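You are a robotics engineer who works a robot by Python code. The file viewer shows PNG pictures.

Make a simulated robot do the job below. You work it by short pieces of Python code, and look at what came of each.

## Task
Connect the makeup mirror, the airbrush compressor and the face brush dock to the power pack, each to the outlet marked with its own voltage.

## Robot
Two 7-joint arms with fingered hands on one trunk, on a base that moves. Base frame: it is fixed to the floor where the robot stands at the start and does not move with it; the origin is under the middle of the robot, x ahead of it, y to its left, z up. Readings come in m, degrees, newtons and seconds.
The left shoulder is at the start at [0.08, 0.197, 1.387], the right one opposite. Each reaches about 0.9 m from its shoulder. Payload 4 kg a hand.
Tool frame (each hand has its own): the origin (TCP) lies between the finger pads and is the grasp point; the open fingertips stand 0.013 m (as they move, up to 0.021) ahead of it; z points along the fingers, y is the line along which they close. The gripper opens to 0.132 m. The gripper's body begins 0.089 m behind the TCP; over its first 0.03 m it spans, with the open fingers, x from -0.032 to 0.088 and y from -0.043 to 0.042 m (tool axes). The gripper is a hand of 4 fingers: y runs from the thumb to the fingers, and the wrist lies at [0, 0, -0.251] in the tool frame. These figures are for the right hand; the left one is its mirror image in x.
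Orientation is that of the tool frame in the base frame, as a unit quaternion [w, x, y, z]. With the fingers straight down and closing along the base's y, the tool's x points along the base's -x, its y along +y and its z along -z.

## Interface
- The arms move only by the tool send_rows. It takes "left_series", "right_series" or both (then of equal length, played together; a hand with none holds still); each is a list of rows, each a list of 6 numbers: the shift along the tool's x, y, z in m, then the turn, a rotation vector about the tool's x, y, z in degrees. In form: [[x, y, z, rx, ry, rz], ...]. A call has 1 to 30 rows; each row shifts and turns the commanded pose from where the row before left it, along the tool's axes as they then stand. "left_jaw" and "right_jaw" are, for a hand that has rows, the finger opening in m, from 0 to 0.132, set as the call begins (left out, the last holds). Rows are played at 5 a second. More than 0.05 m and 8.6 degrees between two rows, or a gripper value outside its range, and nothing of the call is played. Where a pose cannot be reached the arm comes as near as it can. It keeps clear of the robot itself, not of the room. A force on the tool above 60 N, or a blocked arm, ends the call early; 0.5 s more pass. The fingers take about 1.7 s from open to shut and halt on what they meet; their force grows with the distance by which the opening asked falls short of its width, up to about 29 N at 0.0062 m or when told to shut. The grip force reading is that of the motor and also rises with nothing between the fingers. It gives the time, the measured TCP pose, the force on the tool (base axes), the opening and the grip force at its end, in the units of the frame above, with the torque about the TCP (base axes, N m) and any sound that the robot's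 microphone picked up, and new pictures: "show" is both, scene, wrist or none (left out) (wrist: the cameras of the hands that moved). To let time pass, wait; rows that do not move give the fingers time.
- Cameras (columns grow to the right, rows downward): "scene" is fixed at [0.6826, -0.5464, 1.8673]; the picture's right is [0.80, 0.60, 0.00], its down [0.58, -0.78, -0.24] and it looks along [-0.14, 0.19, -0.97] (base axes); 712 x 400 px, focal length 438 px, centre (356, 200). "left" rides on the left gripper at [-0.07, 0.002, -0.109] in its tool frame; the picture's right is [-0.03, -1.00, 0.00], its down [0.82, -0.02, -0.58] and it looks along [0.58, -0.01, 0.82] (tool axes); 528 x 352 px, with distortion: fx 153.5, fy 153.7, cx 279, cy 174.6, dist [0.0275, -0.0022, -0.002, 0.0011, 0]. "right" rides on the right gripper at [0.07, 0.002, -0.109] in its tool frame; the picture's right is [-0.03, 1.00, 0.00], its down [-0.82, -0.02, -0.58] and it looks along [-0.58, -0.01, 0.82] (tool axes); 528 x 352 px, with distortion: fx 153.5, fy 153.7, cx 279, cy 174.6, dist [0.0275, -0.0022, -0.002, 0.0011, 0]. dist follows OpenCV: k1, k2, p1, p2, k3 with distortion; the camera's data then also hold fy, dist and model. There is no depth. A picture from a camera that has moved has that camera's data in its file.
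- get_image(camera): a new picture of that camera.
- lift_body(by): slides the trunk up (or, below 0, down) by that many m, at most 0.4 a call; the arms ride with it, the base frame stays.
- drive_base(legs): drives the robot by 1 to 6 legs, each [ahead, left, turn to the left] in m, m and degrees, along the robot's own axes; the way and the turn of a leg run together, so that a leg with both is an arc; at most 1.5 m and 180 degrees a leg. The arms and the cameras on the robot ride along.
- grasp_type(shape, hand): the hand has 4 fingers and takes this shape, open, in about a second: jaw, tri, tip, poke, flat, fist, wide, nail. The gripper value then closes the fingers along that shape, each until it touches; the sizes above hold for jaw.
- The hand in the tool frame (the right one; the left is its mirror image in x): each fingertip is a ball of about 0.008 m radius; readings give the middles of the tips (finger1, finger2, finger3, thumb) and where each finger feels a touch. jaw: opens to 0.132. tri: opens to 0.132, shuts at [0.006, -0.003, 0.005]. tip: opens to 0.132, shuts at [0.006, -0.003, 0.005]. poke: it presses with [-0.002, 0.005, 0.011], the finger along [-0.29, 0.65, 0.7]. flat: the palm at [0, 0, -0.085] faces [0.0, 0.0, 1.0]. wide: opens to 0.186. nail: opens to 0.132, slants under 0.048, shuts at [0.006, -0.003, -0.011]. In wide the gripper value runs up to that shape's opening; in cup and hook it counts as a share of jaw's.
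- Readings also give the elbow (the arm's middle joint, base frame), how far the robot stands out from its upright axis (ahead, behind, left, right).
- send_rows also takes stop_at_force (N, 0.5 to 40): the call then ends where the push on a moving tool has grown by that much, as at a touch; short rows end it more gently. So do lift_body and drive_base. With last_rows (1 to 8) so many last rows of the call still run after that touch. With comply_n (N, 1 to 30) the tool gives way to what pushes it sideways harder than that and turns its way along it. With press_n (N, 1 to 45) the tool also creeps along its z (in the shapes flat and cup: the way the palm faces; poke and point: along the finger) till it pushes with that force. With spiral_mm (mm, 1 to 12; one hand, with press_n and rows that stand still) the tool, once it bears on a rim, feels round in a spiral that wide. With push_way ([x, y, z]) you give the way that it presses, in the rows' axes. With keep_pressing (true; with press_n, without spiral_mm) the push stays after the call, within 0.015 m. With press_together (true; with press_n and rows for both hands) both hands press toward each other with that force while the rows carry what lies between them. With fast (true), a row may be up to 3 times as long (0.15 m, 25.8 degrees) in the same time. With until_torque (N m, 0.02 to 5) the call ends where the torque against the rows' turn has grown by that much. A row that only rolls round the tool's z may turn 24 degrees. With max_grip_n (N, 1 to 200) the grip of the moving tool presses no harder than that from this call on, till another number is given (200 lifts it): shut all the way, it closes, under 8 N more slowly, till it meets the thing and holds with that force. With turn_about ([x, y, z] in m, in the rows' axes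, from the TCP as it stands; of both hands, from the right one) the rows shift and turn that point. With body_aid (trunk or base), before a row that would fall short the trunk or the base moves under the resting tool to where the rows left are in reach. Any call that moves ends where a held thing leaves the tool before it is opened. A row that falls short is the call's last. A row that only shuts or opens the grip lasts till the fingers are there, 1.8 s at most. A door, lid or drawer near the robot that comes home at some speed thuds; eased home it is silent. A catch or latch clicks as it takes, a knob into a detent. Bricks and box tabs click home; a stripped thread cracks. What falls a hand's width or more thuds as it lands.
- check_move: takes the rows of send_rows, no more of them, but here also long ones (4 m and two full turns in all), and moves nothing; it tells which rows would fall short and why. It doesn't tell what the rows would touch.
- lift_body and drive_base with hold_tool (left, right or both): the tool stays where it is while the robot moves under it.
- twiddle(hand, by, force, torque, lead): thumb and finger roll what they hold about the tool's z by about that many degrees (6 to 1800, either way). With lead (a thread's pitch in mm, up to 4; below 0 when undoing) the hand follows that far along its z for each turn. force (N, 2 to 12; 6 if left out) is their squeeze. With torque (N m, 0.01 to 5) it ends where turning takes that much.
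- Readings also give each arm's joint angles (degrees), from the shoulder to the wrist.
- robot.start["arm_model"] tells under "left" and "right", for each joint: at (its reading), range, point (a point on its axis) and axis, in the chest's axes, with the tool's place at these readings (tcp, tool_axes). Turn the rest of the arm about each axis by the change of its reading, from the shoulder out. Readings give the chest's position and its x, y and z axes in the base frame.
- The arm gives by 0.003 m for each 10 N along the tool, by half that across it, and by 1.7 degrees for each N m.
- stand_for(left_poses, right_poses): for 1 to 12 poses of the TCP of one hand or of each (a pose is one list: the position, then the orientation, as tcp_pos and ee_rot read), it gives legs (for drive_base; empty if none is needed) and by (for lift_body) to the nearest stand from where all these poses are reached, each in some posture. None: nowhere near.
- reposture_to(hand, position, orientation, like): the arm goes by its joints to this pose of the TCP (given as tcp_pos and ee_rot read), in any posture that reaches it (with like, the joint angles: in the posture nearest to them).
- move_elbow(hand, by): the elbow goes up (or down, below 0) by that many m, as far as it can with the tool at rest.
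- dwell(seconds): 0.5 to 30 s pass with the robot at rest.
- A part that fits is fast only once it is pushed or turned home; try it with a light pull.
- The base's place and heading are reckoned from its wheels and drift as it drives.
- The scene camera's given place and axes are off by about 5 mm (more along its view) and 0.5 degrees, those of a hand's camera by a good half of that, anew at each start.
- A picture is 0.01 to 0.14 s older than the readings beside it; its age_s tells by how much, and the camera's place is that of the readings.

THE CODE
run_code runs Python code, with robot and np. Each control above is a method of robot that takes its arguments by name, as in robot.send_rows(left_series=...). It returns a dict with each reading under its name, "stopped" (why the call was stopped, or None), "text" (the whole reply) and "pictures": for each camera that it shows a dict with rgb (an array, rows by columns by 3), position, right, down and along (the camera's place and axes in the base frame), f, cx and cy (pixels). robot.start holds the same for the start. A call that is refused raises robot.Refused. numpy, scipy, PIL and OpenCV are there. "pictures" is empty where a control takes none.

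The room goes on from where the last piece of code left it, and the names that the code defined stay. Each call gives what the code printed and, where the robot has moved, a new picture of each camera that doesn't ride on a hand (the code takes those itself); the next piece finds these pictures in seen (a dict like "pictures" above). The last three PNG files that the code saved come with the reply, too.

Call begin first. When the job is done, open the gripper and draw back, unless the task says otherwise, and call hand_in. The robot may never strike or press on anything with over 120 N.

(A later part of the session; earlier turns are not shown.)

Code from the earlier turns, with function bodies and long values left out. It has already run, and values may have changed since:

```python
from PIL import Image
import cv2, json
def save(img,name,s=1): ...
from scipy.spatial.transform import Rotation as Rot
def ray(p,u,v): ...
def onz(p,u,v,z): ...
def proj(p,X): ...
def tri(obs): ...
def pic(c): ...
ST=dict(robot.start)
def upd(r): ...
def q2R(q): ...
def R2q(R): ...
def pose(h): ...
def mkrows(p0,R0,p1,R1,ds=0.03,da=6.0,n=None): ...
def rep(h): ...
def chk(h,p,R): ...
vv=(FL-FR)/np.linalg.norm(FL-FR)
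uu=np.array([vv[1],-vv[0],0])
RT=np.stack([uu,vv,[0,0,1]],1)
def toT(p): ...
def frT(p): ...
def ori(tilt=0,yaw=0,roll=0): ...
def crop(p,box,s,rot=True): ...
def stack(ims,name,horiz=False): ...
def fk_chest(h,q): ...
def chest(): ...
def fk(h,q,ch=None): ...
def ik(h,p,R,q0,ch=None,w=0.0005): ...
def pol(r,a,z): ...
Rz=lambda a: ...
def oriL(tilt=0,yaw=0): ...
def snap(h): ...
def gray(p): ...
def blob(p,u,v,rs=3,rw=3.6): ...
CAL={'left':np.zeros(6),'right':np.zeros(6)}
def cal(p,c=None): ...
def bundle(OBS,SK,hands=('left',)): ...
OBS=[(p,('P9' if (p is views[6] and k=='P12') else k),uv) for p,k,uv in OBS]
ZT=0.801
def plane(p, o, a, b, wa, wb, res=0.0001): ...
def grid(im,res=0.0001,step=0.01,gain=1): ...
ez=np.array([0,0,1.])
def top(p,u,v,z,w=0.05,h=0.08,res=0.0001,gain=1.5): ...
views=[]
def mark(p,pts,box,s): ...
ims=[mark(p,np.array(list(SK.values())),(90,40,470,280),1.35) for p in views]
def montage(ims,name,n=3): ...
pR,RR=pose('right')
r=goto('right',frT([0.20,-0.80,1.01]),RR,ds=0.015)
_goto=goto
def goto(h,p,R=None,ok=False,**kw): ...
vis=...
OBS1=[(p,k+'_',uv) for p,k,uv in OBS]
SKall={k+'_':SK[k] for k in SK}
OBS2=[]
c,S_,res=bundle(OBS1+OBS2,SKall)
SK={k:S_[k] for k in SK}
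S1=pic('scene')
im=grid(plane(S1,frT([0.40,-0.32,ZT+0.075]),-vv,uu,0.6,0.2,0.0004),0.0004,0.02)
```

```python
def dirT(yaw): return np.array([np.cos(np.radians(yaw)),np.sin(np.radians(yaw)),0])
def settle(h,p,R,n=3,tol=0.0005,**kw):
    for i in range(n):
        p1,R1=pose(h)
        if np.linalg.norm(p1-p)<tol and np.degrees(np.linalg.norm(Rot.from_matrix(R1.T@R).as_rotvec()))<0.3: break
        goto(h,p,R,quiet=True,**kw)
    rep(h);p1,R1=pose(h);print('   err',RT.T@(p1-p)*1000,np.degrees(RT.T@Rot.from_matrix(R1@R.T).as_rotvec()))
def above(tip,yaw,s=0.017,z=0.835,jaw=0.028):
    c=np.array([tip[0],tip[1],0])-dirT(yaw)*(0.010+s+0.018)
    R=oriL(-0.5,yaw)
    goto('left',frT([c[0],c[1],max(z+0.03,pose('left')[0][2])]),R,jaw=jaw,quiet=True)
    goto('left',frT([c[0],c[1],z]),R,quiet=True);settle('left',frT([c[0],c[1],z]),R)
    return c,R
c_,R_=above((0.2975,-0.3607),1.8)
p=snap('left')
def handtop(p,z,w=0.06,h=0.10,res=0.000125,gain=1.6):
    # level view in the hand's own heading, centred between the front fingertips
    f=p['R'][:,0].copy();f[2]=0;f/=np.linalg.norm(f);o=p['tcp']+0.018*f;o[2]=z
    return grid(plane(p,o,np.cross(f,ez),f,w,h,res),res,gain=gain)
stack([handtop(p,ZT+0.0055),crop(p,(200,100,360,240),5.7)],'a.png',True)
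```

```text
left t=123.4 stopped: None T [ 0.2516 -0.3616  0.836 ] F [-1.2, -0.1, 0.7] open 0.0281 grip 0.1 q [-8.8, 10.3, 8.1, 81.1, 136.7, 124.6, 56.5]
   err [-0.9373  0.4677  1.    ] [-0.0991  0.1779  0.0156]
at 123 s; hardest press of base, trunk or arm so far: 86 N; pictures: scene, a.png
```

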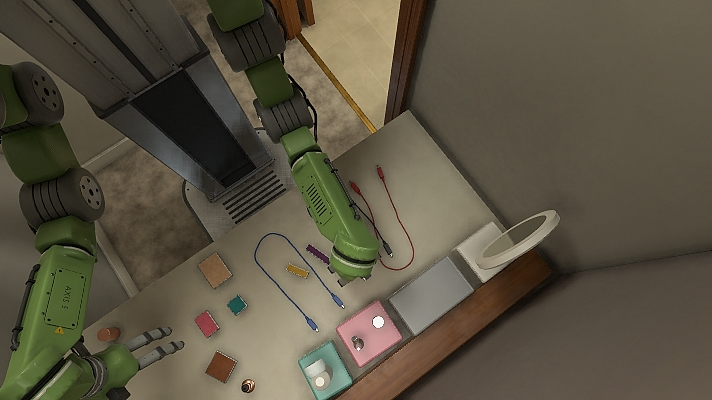

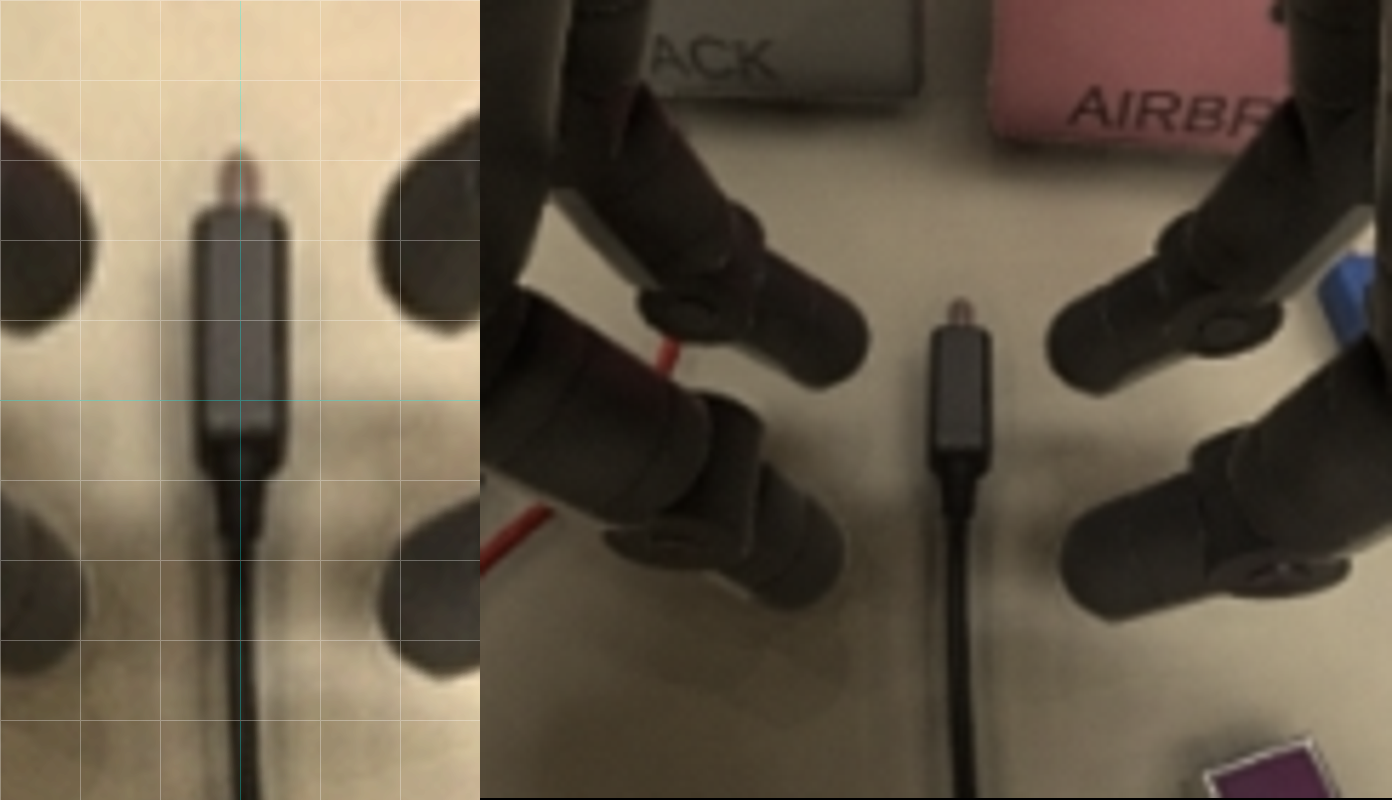

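```python
def rel(h,d,ds=0.002,n=None,still=0,**kw):
    # straight shift d (base axes) from the commanded pose
    p0,R0=pose(h);rows=mkrows(p0,R0,p0+np.array(d,float),R0,ds,n=n)+[[0]*6]*still
    assert len(rows)<=30
    r=upd(robot.send_rows(**{h+'_series':rows},**kw));return r
def info(h='left'):
    rep(h);print('   tips',ST[h+'_fingertips'],'M',ST[h+'_moment'])
    for l in ST['text'].split('\n'):
        if h+'_touch' in l or 'sound' in l or 'click' in l or 'heard' in l or 'spiral' in l or 'felt' in l: print('  ',l)
rel('left',0.0025*uu-0.012*ez,ds=0.004);rep('left')
rel('left',-0.015*ez,ds=0.0007,stop_at_force=2.5);info()
p=snap('left');a=crop(p,(200,100,360,240),4.5)
r=upd(robot.send_rows(left_series=[[0]*6]*8,left_jaw=0.0,max_grip_n=10));info()
p=snap('left');b=crop(p,(200,100,360,240),4.5)
stack([a,b],'a.png',True)
```

```text
left t=124.5 stopped: None T [ 0.2545 -0.3621  0.8232] F [-0.4, 0.1, 0.6] open 0.0281 grip 0.1 q [-8.8, 11.5, 6.5, 79.1, 138.7, 121.0, 58.6]
left t=128.5 stopped: stopped in row 17 (left hand): the force on the tool changed by as much as was asked; the commanded pose now lies on the row's line, as far along as the tool got T [ 0.2542 -0.361   0.8149] F [0.3, -0.6, -0.4] open 0.0281 grip 0.1 q [-8.8, 12.0, 5.6, 78.0, 140.1, 118.6, 59.9]
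   tips [[-0.018, 0.0221, 0.0047], [0.0174, 0.0213, 0.0049], [0.0178, -0.0219, 0.0047], [-0.0185, -0.0225, 0.0045]] M [0.01, -0.01, 0.0]
left t=131.0 stopped: None T [ 0.2541 -0.3613  0.8153] F [-1.3, -0.4, 0.7] open 0.0003 grip 10.0 q [-8.8, 12.0, 5.6, 78.0, 140.1, 118.6, 59.9]
   tips [[-0.0189, 0.0065, 0.0052], [0.0183, 0.0111, 0.0063], [0.0181, -0.0114, 0.0057], [-0.0183, -0.0059, 0.0048]] M [-0.06, 0.0, -0.02]
   left_touch: [-, [0.0185, 0.0067, 0.0064], [0.018, -0.0059, 0.0058], -]
at 131 s; hardest press of base, trunk or arm so far: 86 N; pictures: scene, a.png
```

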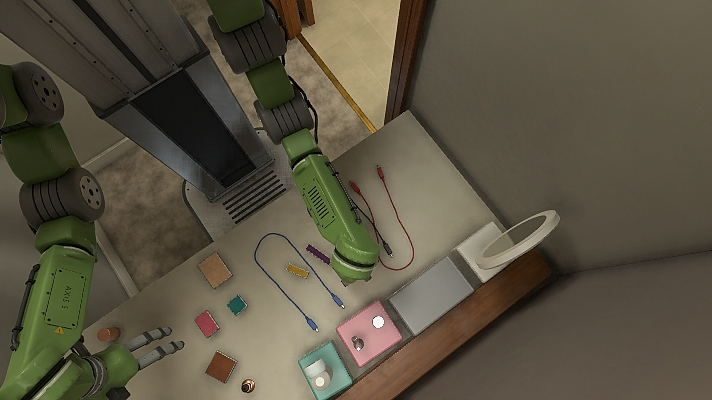

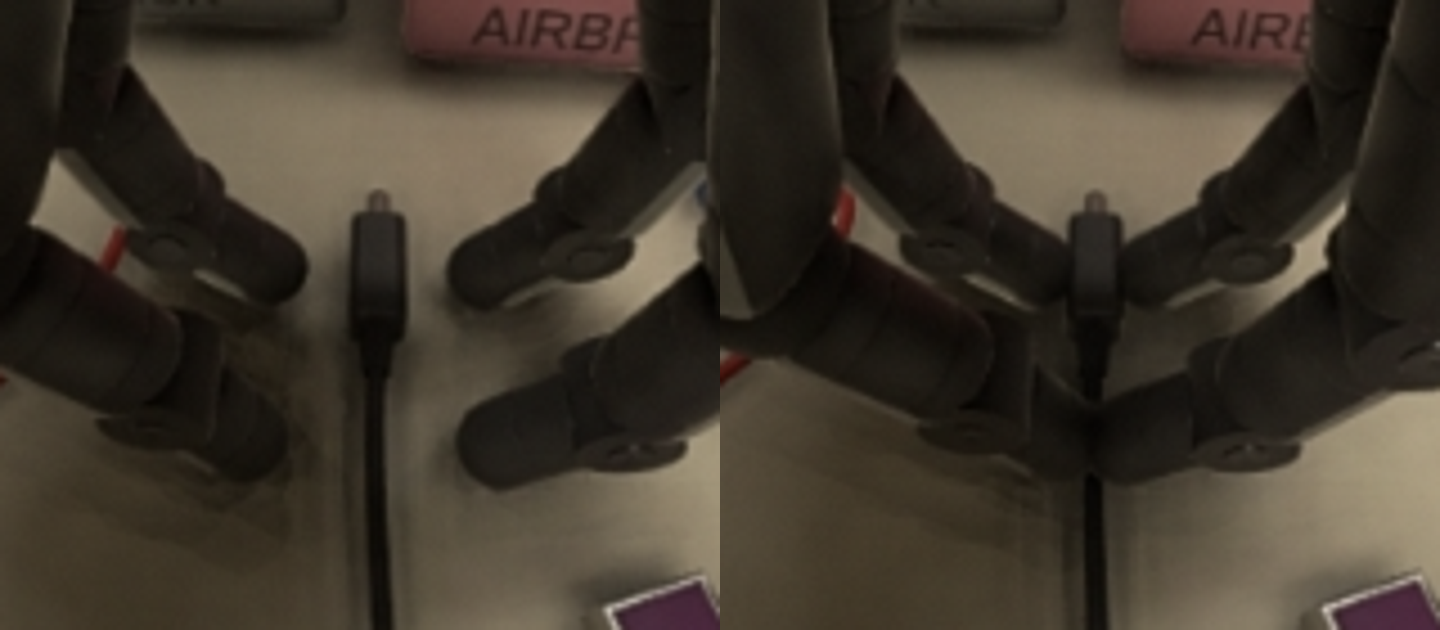

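```python
Pg=snap('left')
r=upd(robot.send_rows(left_series=[[0]*6]*5,left_jaw=0.0,max_grip_n=200));info()
p=snap('left');a=crop(p,(230,130,330,230),6)
rel('left',0.036*ez,ds=0.004,still=2);info()
p=snap('left');b=crop(p,(230,130,330,230),6)
stack([a,b],'a.png',True)
crop(p,(150,60,410,280),4).save('b.png')
```

```text
left t=132.1 stopped: None T [ 0.2541 -0.3611  0.815 ] F [-0.9, -0.1, -0.2] open 0.0005 grip 29.0 q [-8.8, 12.1, 5.6, 77.9, 140.1, 118.6, 59.9]
   tips [[-0.0181, 0.0038, 0.0044], [0.018, 0.0102, 0.0056], [0.0186, -0.0109, 0.0059], [-0.0184, -0.0025, 0.0027]] M [0.02, 0.0, 0.0]
   left_touch: [-, [0.0181, 0.0061, 0.0053], [0.0181, -0.0061, 0.0048], -]
left t=135.4 stopped: None T [ 0.2553 -0.3616  0.8512] F [0.0, -0.1, -0.8] open 0.0005 grip 29.1 q [-8.9, 10.1, 9.9, 81.8, 134.4, 128.2, 54.3]
   tips [[-0.0181, 0.0038, 0.0044], [0.018, 0.0102, 0.0056], [0.0186, -0.0109, 0.0059], [-0.0184, -0.0025, 0.0027]] M [-0.02, 0.03, -0.01]
   left_touch: [-, [0.0177, 0.0062, 0.0047], [0.0179, -0.0062, 0.0054], -]
at 136 s; hardest press of base, trunk or arm so far: 86 N; pictures: scene, a.png, b.png
```

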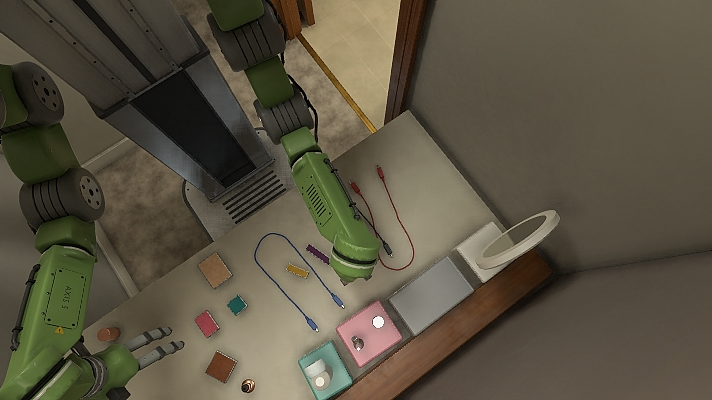

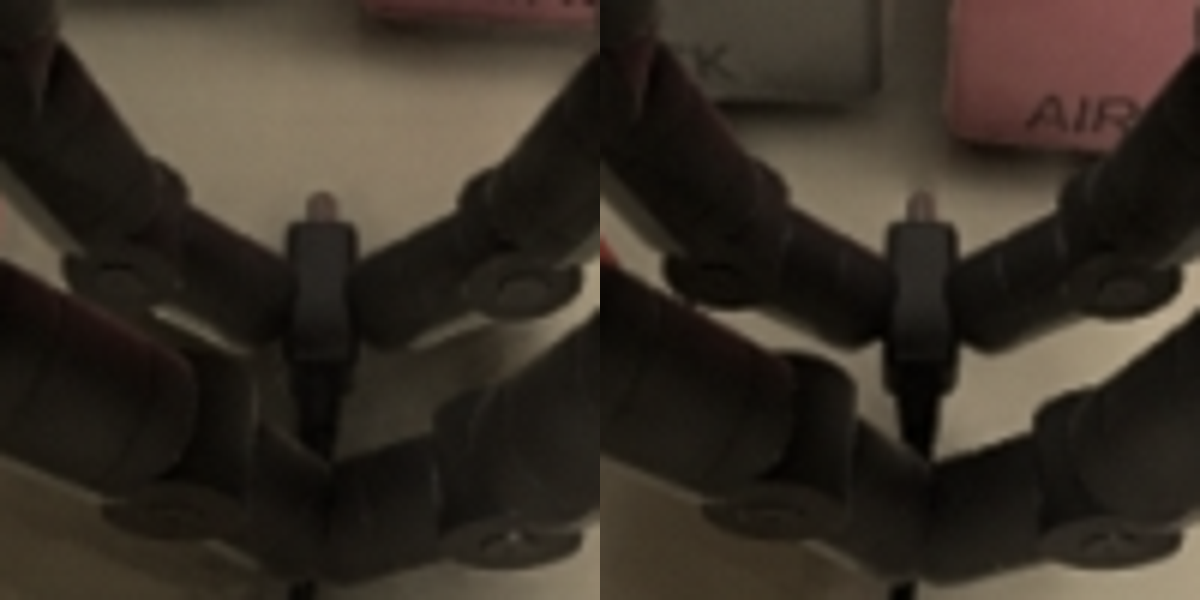

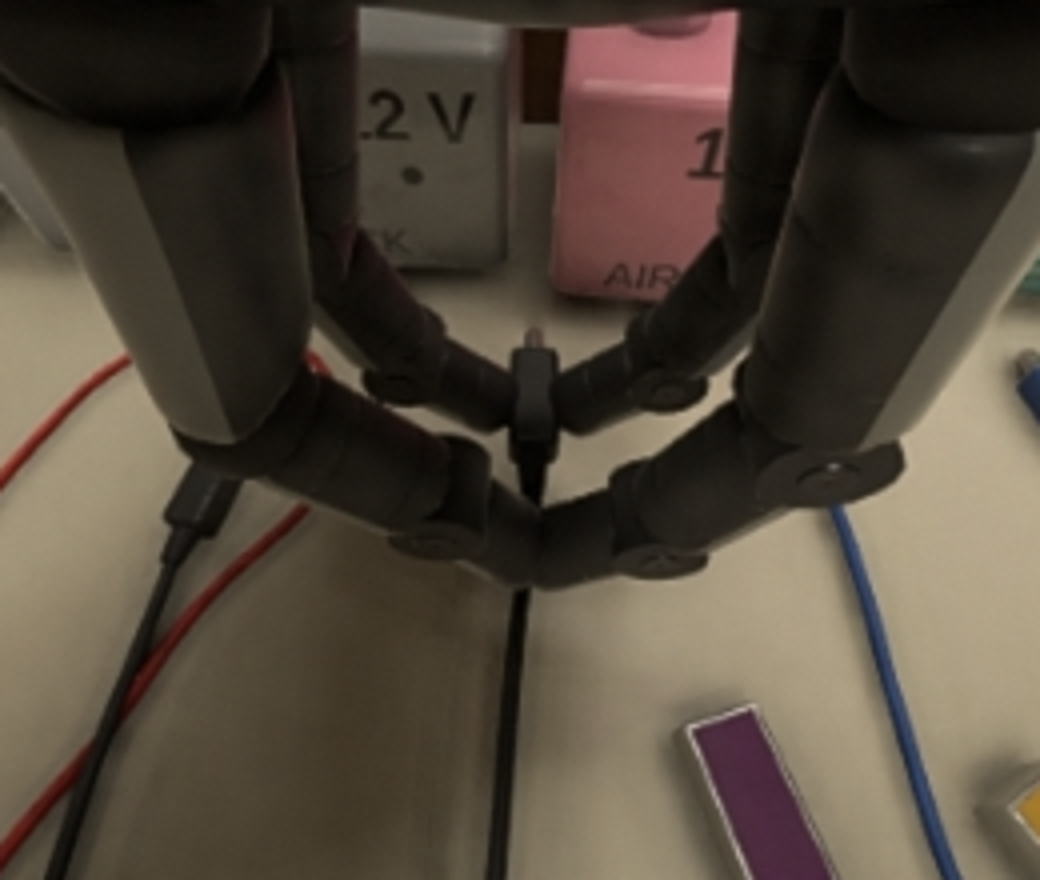

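```python
def intool(p,u,v,zt=None,xt=None):
    o,d=ray(cal(p),u,v);o=p['R'].T@(o-p['tcp']);d=p['R'].T@d
    return o+d*((zt-o[2])/d[2] if zt is not None else (xt-o[0])/d[0])
def tooltop(p,zt=0.008,x0=0.04,w=0.04,h=0.08,res=0.0001,gain=1.8):
    R=p['R'];return grid(plane(p,p['tcp']+R@np.array([x0,0,zt]),R[:,1],R[:,0],w,h,res),res,step=0.005,gain=gain)
TIP=np.array([0.045,0,0.008])
def front(S,yaw,gap,tilt=-0.5,**kw):
    R=oriL(tilt,yaw);p=S-RT@dirT(yaw)*gap-R@TIP
    goto('left',p,R,quiet=True,ds=0.01,**kw);settle('left',p,R);return snap('left')
SK['A']=frT([0.3435,-0.4225,0.8432])
f1=front(SK['A'],-1.5,0.045);f2=front(SK['A'],-1.5,0.015)
ob=[(cal(f),*blob(f,*proj(cal(f),SK['A'])[0],3,4.2)) for f in (f1,f2)]
print([o[1:] for o in ob],[proj(cal(f),SK['A'])[0] for f in(f1,f2)])
X,e=tri(ob);print(toT(X),e)
for o in ob: print(toT(onz(o[0],o[1],o[2],0.843)))
stack([tooltop(f1),tooltop(f2),crop(f2,(240,130,320,230),8)],'a.png',True)
```

```text
left t=142.2 stopped: None T [ 0.2535 -0.4199  0.8517] F [0.0, -0.1, -0.3] open 0.0005 grip 29.5 q [-16.5, 12.1, 9.3, 80.0, 135.1, 127.0, 59.5]
   err [-0.0531  0.2083  0.1076] [-0.0758 -0.0461  0.1888]
left t=144.7 stopped: None T [ 0.2837 -0.4212  0.8518] F [1.1, 0.2, 0.4] open 0.0005 grip 29.1 q [-15.6, 18.5, 7.3, 73.2, 137.3, 123.5, 60.7]
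   err [ 0.1087 -0.224   0.2076] [-0.0758 -0.0461  0.1888]
[(np.float64(276.0552791597568), np.float64(226.95743504698729)), (np.float64(276.6423382519863), np.float64(209.62179341657202))] [array([275.9193, 225.6736]), array([275.8804, 208.8159])]
[ 0.3396 -0.4219  0.8479] [0.0003 0.0003]
[ 0.3462 -0.4224  0.843 ]
[ 0.345  -0.4217  0.843 ]
at 145 s; hardest press of base, trunk or arm so far: 86 N; pictures: scene, a.png
```

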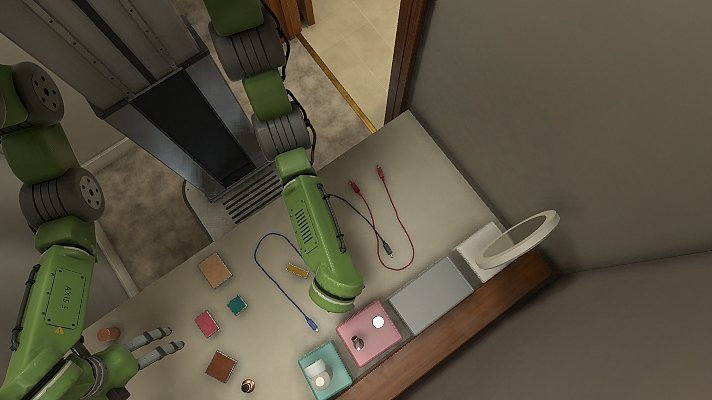

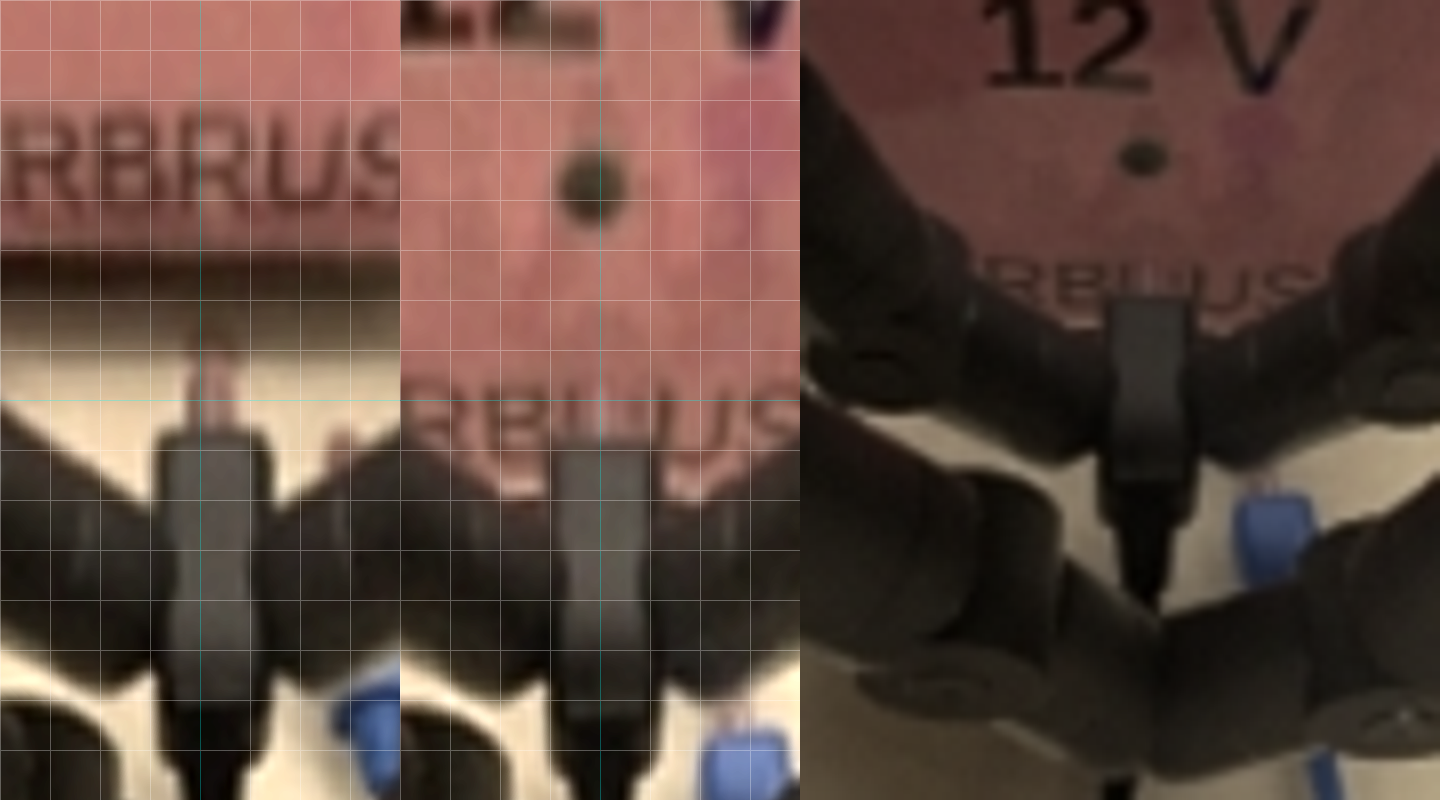

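```python
allv=views+[f1,f2,Pg]
Pc=np.mean([p['R'].T@(p['position']-p['tcp']) for p in allv],0)
Ac=Rot.from_matrix([p['R'].T@np.stack([p['right'],p['down'],p['along']],1) for p in allv]).mean().as_matrix()
print(Pc,Ac,np.std([p['R'].T@(p['position']-p['tcp']) for p in allv],0))
def tcam(p):
    # the same picture with the camera placed in tool axes
    q=dict(p);q['position']=Pc;q['right'],q['down'],q['along']=Ac.T;q=cal(q);del q['hand'];return q
def tooltop(p,zt=0.008,x0=0.04,w=0.04,h=0.08,res=0.0001,gain=1.8):
    return grid(plane(tcam(p),np.array([x0,0,zt]),np.array([0,1.,0]),np.array([1.,0,0]),w,h,res),res,step=0.005,gain=gain)
def holetool(p,guess,zt=0.008,rs=3,rw=4.2):
    t=tcam(p);u,v=blob(p,*proj(t,np.array(guess))[0],rs,rw);return onz(t,u,v,zt)
print(holetool(f1,[0.092,0,0.008]),holetool(f2,[0.061,0,0.008]))
def trel(d,ds=0.002,still=0,n=None,**kw):
    d=np.array(d,float);n=n or max(1,int(np.ceil(np.linalg.norm(d)/ds)))
    return upd(robot.send_rows(left_series=[[float(x) for x in d/n]+[0,0,0]]*n+[[0]*6]*still,**kw))
def FT(): return RT.T@np.array(ST['left_wrist_force'])
trel([0.010,-0.0012,0],still=3);f3=snap('left');rep('left');print(holetool(f3,[0.051,0.001,0.008]))
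stack([tooltop(f1),tooltop(f2),tooltop(f3)],'a.png',True)
```

```text
[-0.0693  0.0017 -0.108 ] [[-0.0247  0.8159  0.5776]
 [-0.9997 -0.02   -0.0145]
 [-0.0002 -0.5778  0.8162]] [0.0008 0.0009 0.0003]
[ 0.0928 -0.0006  0.008 ] [ 0.0622 -0.0008  0.008 ]
left t=146.6 stopped: None T [ 0.2944 -0.4202  0.8514] F [-0.2, -0.1, -0.5] open 0.0005 grip 29.6 q [-15.1, 20.7, 6.6, 70.9, 138.1, 122.0, 61.1]
[0.0517 0.0012 0.008 ]
at 147 s; hardest press of base, trunk or arm so far: 86 N; pictures: scene, a.png
```

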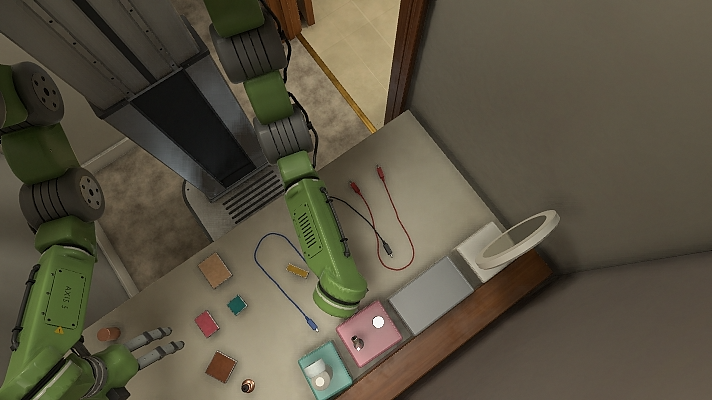

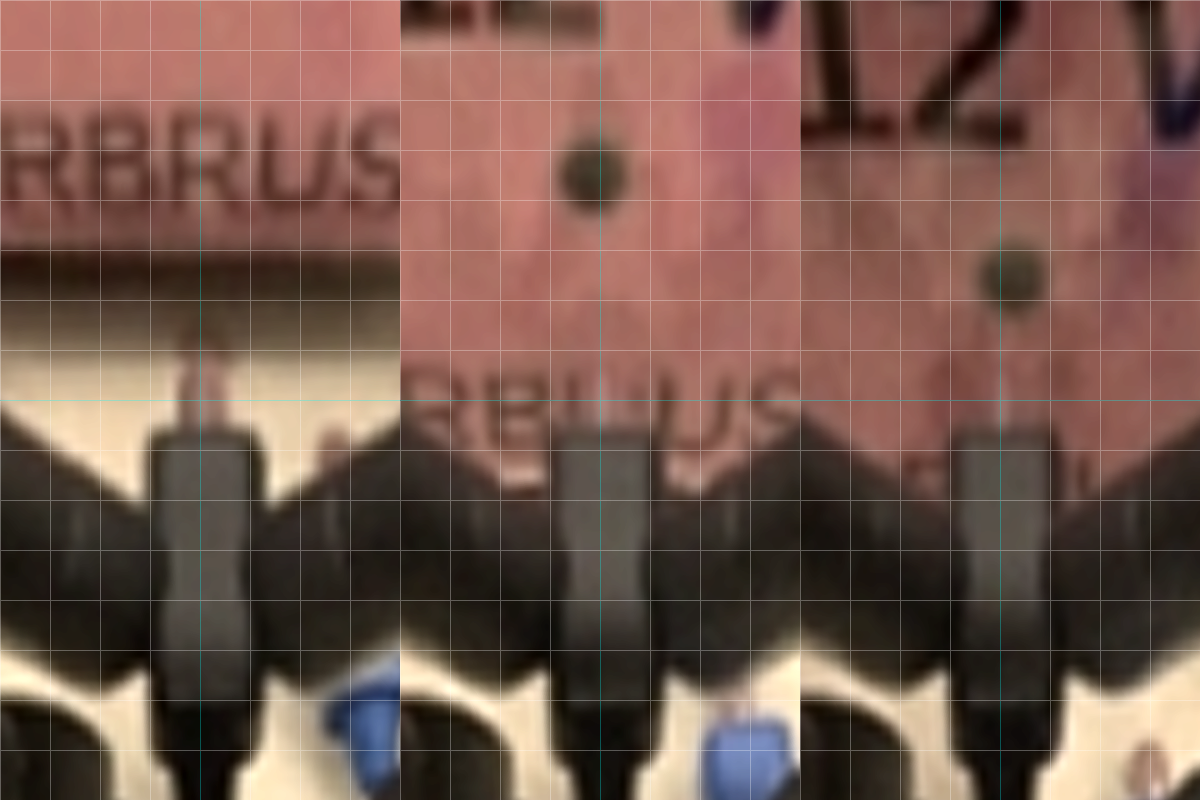

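```python
ims=[]
trel([0.003,0.0005,0],still=3);f=snap('left');print(toT(pose('left')[0]),FT(),holetool(f,[0.048,0.001,0.008],rs=1,rw=3.8));ims.append(tooltop(f,h=0.06))
for i in range(3):
    trel([0.002,0,0],ds=0.001,still=4);f=snap('left');print(toT(pose('left')[0]),FT(),ST['left_moment']);ims.append(tooltop(f,h=0.06))
    if FT()[0]<-1.2: break
stack(ims,'a.png',True)
```

```text
[ 0.2969 -0.4205  0.8511] [ 0.0845 -0.6024  0.4   ] [0.0499 0.0003 0.008 ]
[ 0.2988 -0.4209  0.8508] [-0.2044  0.984   0.5   ] [-0.03, 0.01, 0.01]
[ 0.3011 -0.4208  0.8533] [-0.0409 -0.537  -0.4   ] [0.0, -0.01, 0.04]
[ 0.3028 -0.4208  0.851 ] [-0.049   0.8232  0.3   ] [0.0, 0.0, 0.0]
at 152 s; hardest press of base, trunk or arm so far: 86 N; pictures: scene, a.png
```

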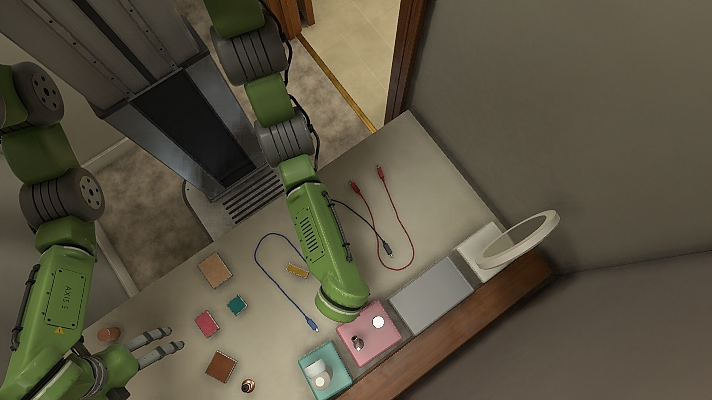

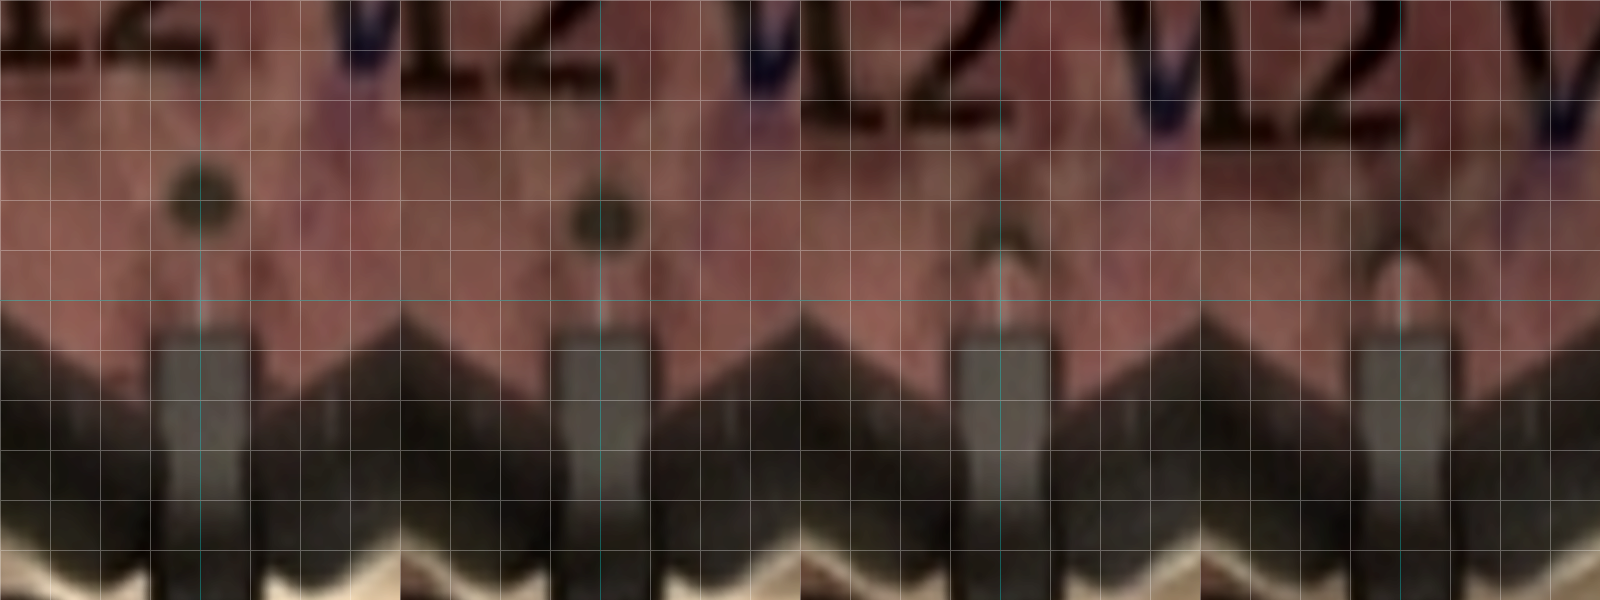

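```python
print(ST['text'])
ims=[]
for i in range(4):
    r=trel([0.0015,0,0],ds=0.00075,still=5);f=snap('left');print(toT(pose('left')[0]),FT(),ST['left_moment'],[ (k,v) for k,v in r.items() if 'mean' in k]);ims.append(tooltop(f,h=0.06))
    if FT()[0]<-2: break
stack(ims,'a.png',True)
```

```text
clock: 151.6
left_tcp_pos: [0.6511, -0.5445, 0.851]
left_ee_rot: [0.0, 0.987, -0.163, -0.004]
left_wrist_force: [0.2, 0.8, 0.3]
left_mean force: [0.27, 0.44, -0.35]
left_moment: [0.0, 0.0, 0.0]
left_opening: 0.0005
left_grip_force: 29.1
left_shape: jaw
left_fingertips: [[-0.0181, 0.0038, 0.0044], [0.0179, 0.0103, 0.0051], [0.0186, -0.0109, 0.0059], [-0.0184, -0.0025, 0.0027]]
left_touch: [-, [0.0176, 0.0063, 0.0052], [0.0177, -0.0058, 0.0055], -]
left_joint angles: [-15.0, 22.8, 5.8, 68.6, 138.9, 120.6, 61.8]
left_elbow: [0.3901, -0.3804, 1.1009]
right_tcp_pos: [0.4373, -0.8769, 1.0091]
right_ee_rot: [0.043, 0.042, 0.998, -0.003]
right_wrist_force: [-0.1, 0.4, -0.5]
right_mean force: [0.1, 0.11, 0.09]
right_moment: [0.02, 0.03, -0.01]
right_opening: 0.1315
right_grip_force: 0.0
right_shape: jaw
right_fingertips: [[0.018, 0.0733, 0.0062], [-0.0184, 0.0744, 0.0064], [-0.0183, -0.0738, 0.0058], [0.0181, -0.0737, 0.0048]]
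right_joint angles: [18.8, -27.7, 74.1, 71.8, 120.6, 150.2, -1.6]
right_elbow: [0.1816, -0.7075, 1.1473]
left joints allow a turn about the tool's z of: [240.0, -110.0]
trunk travel left (down, up): [-0.796, 0.044]
robot x, y, heading: [0.1032, -0.4505, -16.9]
stands out: [0.606, 0.275, 0.28, 0.396]
chest position: [0.1087, -0.4555, 1.3872]
chest axes: [[0.957, -0.2902, -0.0021], [0.2902, 0.957, 0.0006], [0.0019, -0.0012, 1.0]]
hardest press of base, trunk or arm so far: 86 N
stops so far: 2
[ 0.3048 -0.4206  0.8514] [-0.2317 -0.5969 -1.2   ] [0.0, 0.01, 0.0] [('left_mean force', [-0.06, 0.31, -0.53]), ('right_mean force', [-0.12, 0.27, 0.18])]
[ 0.306  -0.4205  0.8514] [-2.5949 -0.0816 -1.    ] [0.0, 0.01, -0.01] [('left_mean force', [-2.43, 0.4, -0.4]), ('right_mean force', [0.02, -0.04, -0.2])]
at 155 s; hardest press of base, trunk or arm so far: 86 N; pictures: scene, a.png
```

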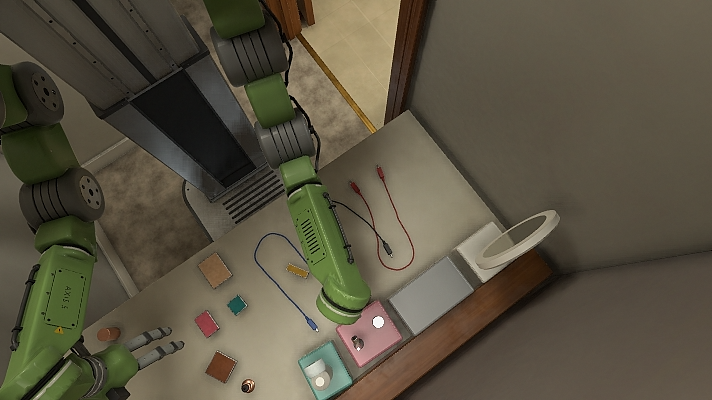

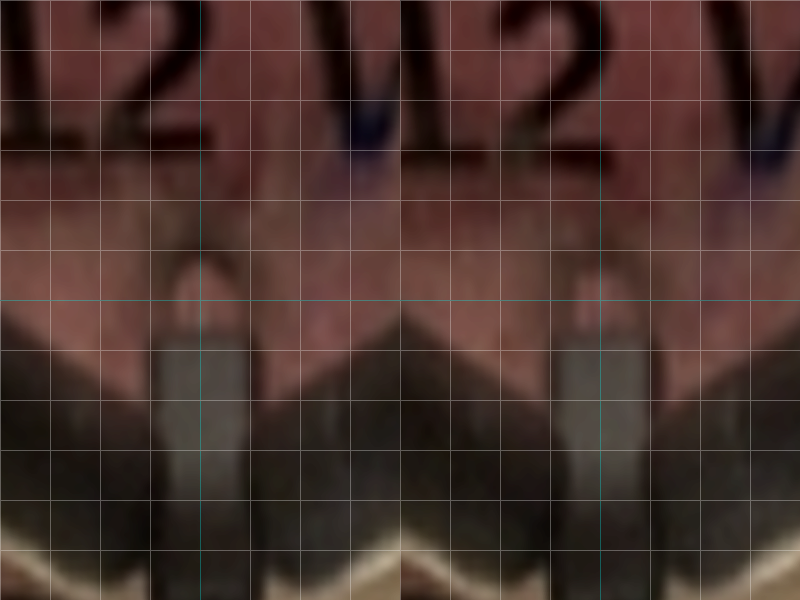

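```python
def MF(): return RT.T@np.array(ST.get('left_mean force',ST['left_wrist_force']))
def sounds():
    return [l for l in ST['text'].split('\n') if any(w in l.lower() for w in('sound','click','heard','thud','snap','micro'))]
def steps(n,d,lim,h=0.06):
    ims=[]
    for i in range(n):
        r=trel(d,ds=0.00075,still=4);f=snap('left');print(toT(pose('left')[0]),MF(),ST['left_moment'],sounds(),r['stopped']);ims.append(tooltop(f,h=h,w=0.03))
        if MF()[0]<-lim or r['stopped']: break
    stack(ims,'a.png',True)
steps(5,[0.003,0,0],6)
```

```text
[ 0.3071 -0.4211  0.8512] [-4.5794  0.93    0.19  ] [0.01, 0.06, 0.03] [] None
[ 0.3097 -0.4209  0.851 ] [-7.4455  0.3439  0.87  ] [0.02, -0.02, 0.02] [] None
at 158 s; hardest press of base, trunk or arm so far: 86 N; pictures: scene, a.png
```

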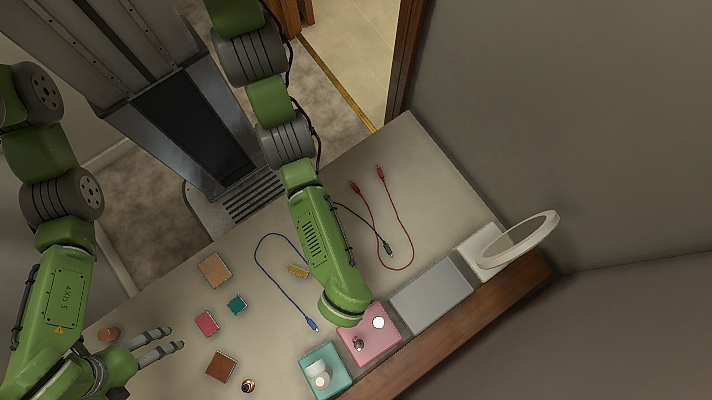

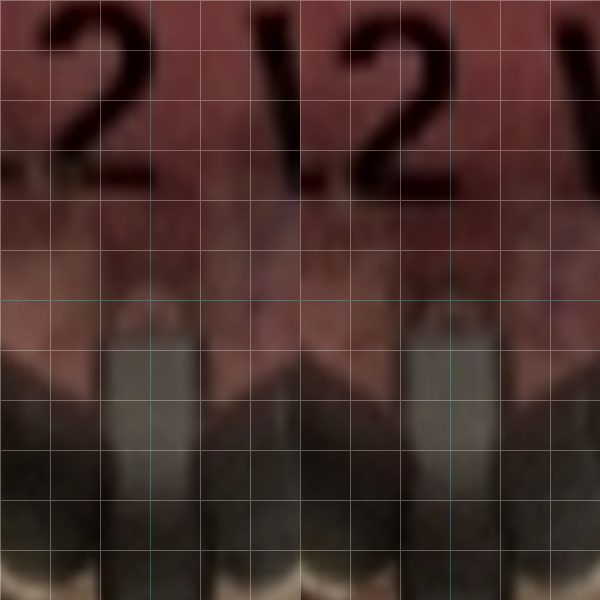

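```python
steps(5,[0.002,0,0],13)
```

```text
[ 0.3118 -0.4214  0.8507] [-6.824   0.0675  0.74  ] [0.0, 0.04, 0.02] [] None
[ 0.3144 -0.4208  0.8504] [-6.9388  0.1991  0.64  ] [0.0, 0.02, 0.0] [] None
[ 0.3179 -0.4215  0.8503] [-7.1048  0.6606  1.14  ] [0.03, 0.02, 0.0] [] None
[ 0.319  -0.4213  0.8506] [-6.6401 -0.4512  0.71  ] [-0.03, 0.02, -0.04] [] None
[ 0.3197 -0.4207  0.8503] [-7.0593  0.1822  0.61  ] [0.01, 0.04, -0.02] [] None
at 166 s; hardest press of base, trunk or arm so far: 86 N; pictures: scene, a.png
```

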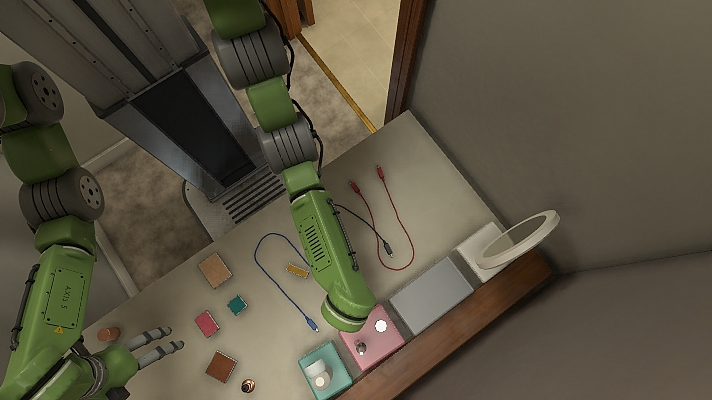

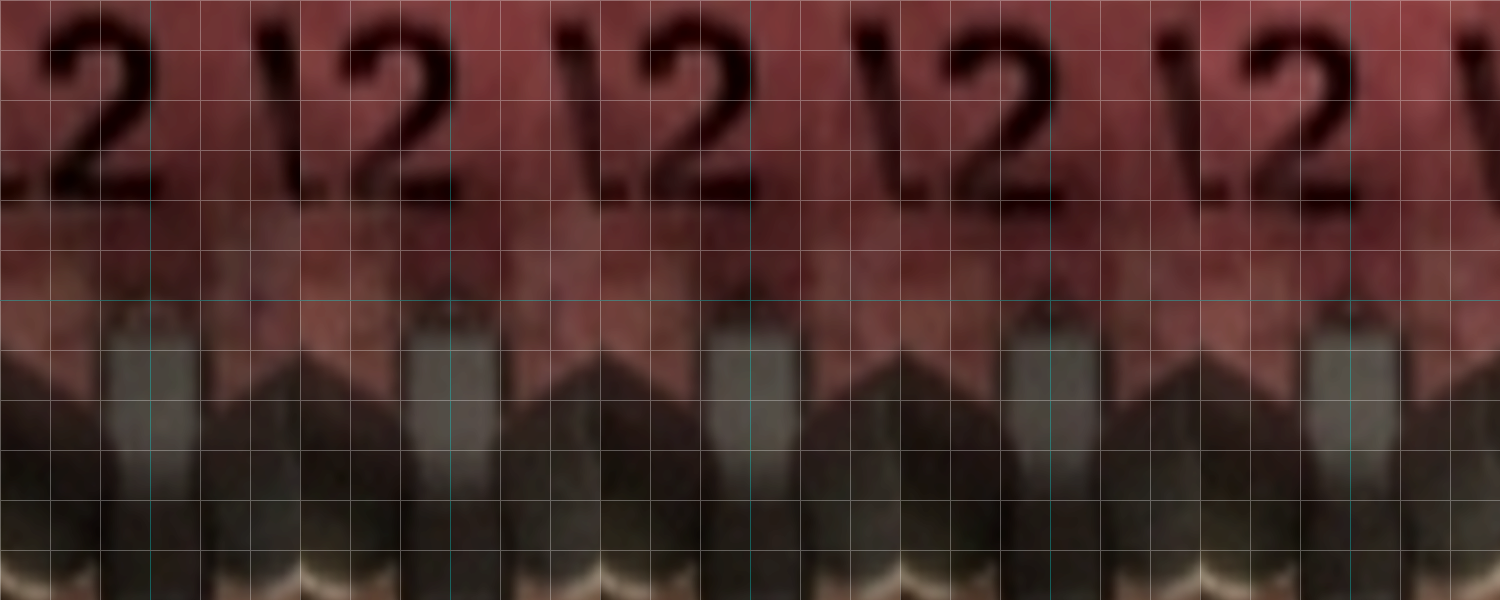

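```python
steps(5,[0.002,0,0],13)
```

```text
[ 0.3229 -0.4213  0.851 ] [-7.0748  0.1983  0.45  ] [0.03, 0.05, 0.02] [] None
[ 0.3242 -0.4211  0.8497] [-8.2589  0.1303  1.23  ] [0.0, 0.02, 0.02] [] None
[ 0.3259 -0.4225  0.8508] [-8.1386  0.3148  0.76  ] [0.03, 0.03, 0.0] ['heard: snap'] None
[ 0.3271 -0.4212  0.8506] [-9.4242 -1.5986  0.2   ] [0.02, 0.03, -0.06] [] None
[ 0.3296 -0.4239  0.8513] [-11.5598  -1.2738   1.9   ] [-0.01, 0.06, -0.06] [] None
at 173 s; hardest press of base, trunk or arm so far: 86 N; pictures: scene, a.png
```

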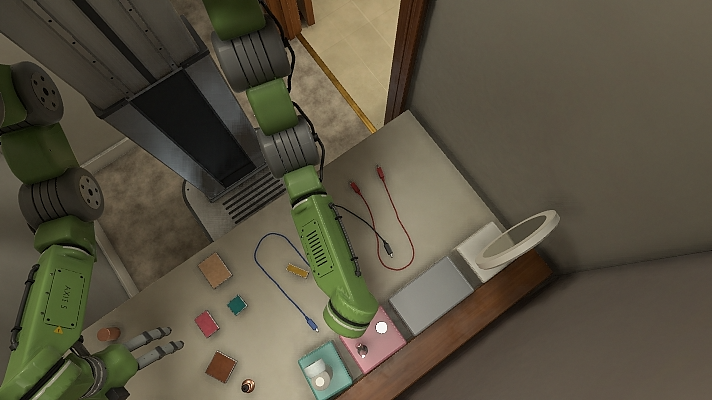

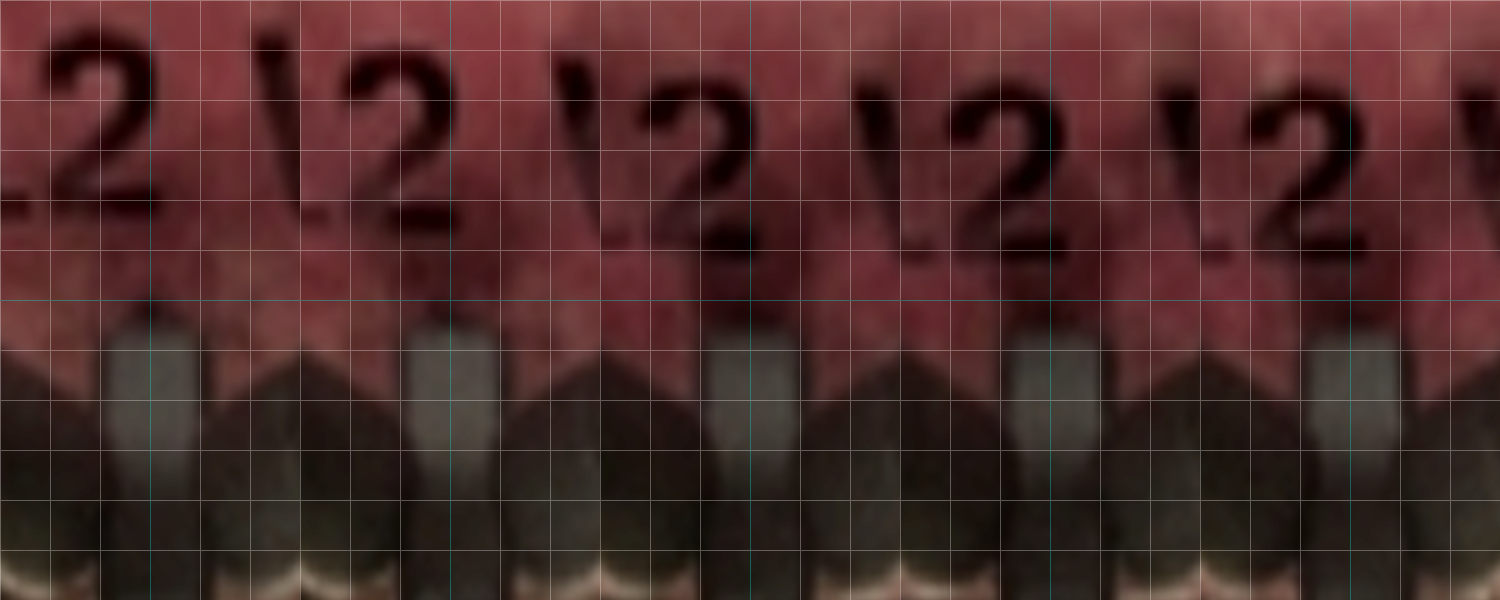

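```python
def pulltest(lim=1.5):
    ims=[]
    for i in range(10):
        d=float(np.clip((-MF()[0]+lim+0.3)*0.00022,0.0004,0.002))
        trel([-d,0,0],ds=0.00075,still=4);f=snap('left');print(toT(pose('left')[0]),MF(),sounds());ims.append(tooltop(f,h=0.06,w=0.03))
        if MF()[0]>lim: break
    stack(ims[-5:],'a.png',True)
pulltest()
```

```text
[ 0.3294 -0.4235  0.8515] [-6.4828 -3.7875 -1.05  ] []
[ 0.3282 -0.4229  0.8504] [-3.3381 -3.5541 -0.94  ] []
[ 0.3279 -0.4227  0.8507] [-0.3374 -3.2297 -2.39  ] []
[ 0.3279 -0.4227  0.8505] [-0.2303 -3.4371 -1.99  ] []
[ 0.3279 -0.4227  0.8505] [-0.2049 -3.2509 -2.06  ] []
[ 0.3275 -0.4221  0.8503] [ 1.7113 -2.544  -2.18  ] []
at 181 s; hardest press of base, trunk or arm so far: 86 N; pictures: scene, a.png
```

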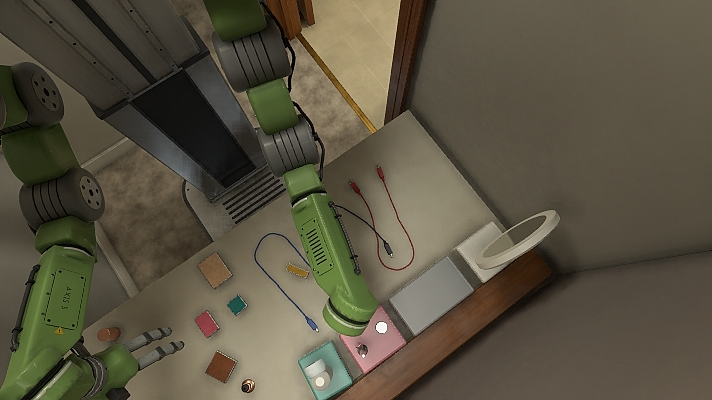

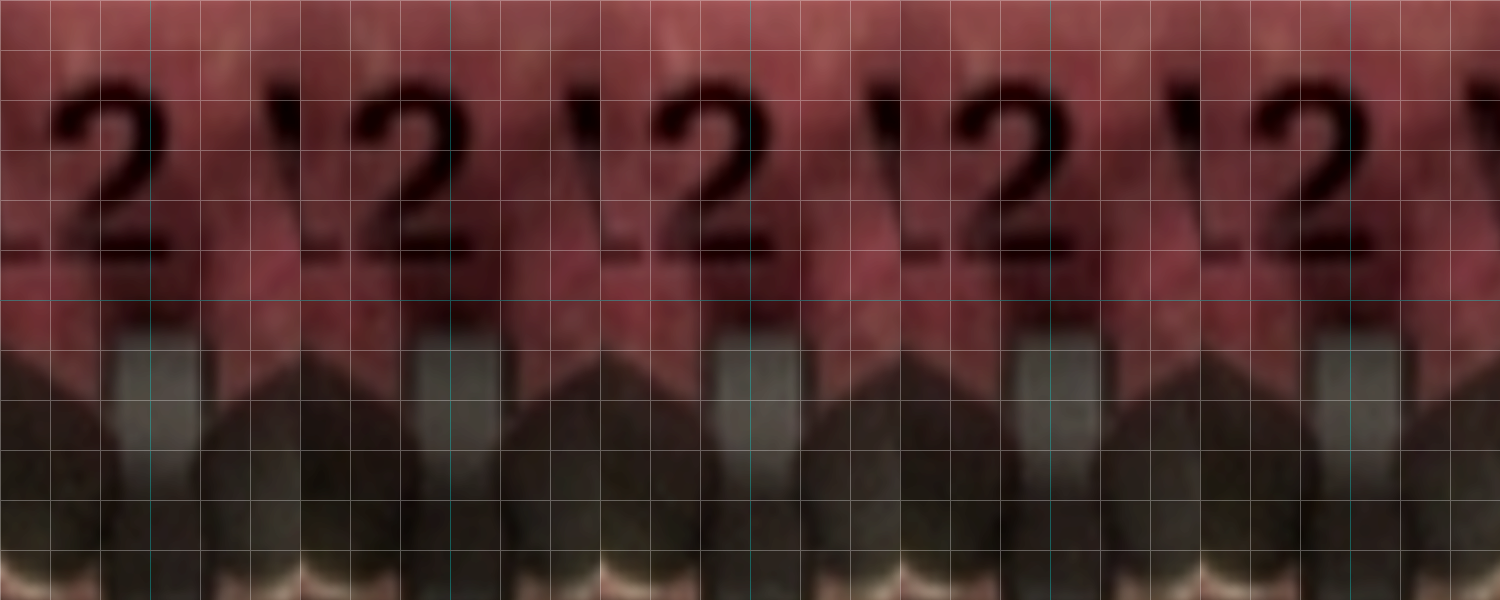

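```python
def release():
    upd(robot.send_rows(left_series=[[0]*6]*6,left_jaw=0.026));print(MF(),sounds(),ST['left_opening'])
    a=snap('left')
    r=rel('left',0.018*ez-0.003*uu,ds=0.003,stop_at_force=4);print(r['stopped'],FT(),sounds())
    assert not r['stopped']
    r=rel('left',0.02*ez-0.02*uu,ds=0.005);print(r['stopped'],FT(),sounds())
    b=snap('left')
    stack([crop(a,(230,130,330,230),7),crop(b,(230,130,330,230),7)],'a.png',True)
release()
S2=pic('scene')
def sceneplan(S,name='s.png',z=ZT+0.005): grid(plane(S,frT([0.25,-0.33,z]),-vv,uu,0.66,0.5,0.0005),0.0005,0.05).save(name)
c_,R_=above((0.288,-0.2752),-6.5)
p=snap('left')
stack([handtop(p,ZT+0.006),crop(p,(200,100,360,240),5.7)],'b.png',True)
sceneplan(pic('scene'))
```

```text
[ 0.5187 -0.5498 -0.59  ] [] 0.0261
None [ 0.8041  0.7768 -0.2   ] []
None [-0.2862 -0.0899  0.1   ] []
left t=190.5 stopped: None T [ 0.2413 -0.2702  0.8358] F [-0.3, 0.6, 0.3] open 0.0276 grip 0.1 q [3.4, 5.5, 12.5, 81.7, 136.2, 124.5, 35.8]
   err [-1.9827 -0.1167  0.8   ] [ 0.1379 -0.1327 -0.1826]
at 191 s; hardest press of base, trunk or arm so far: 86 N; pictures: scene, a.png, b.png, s.png
```

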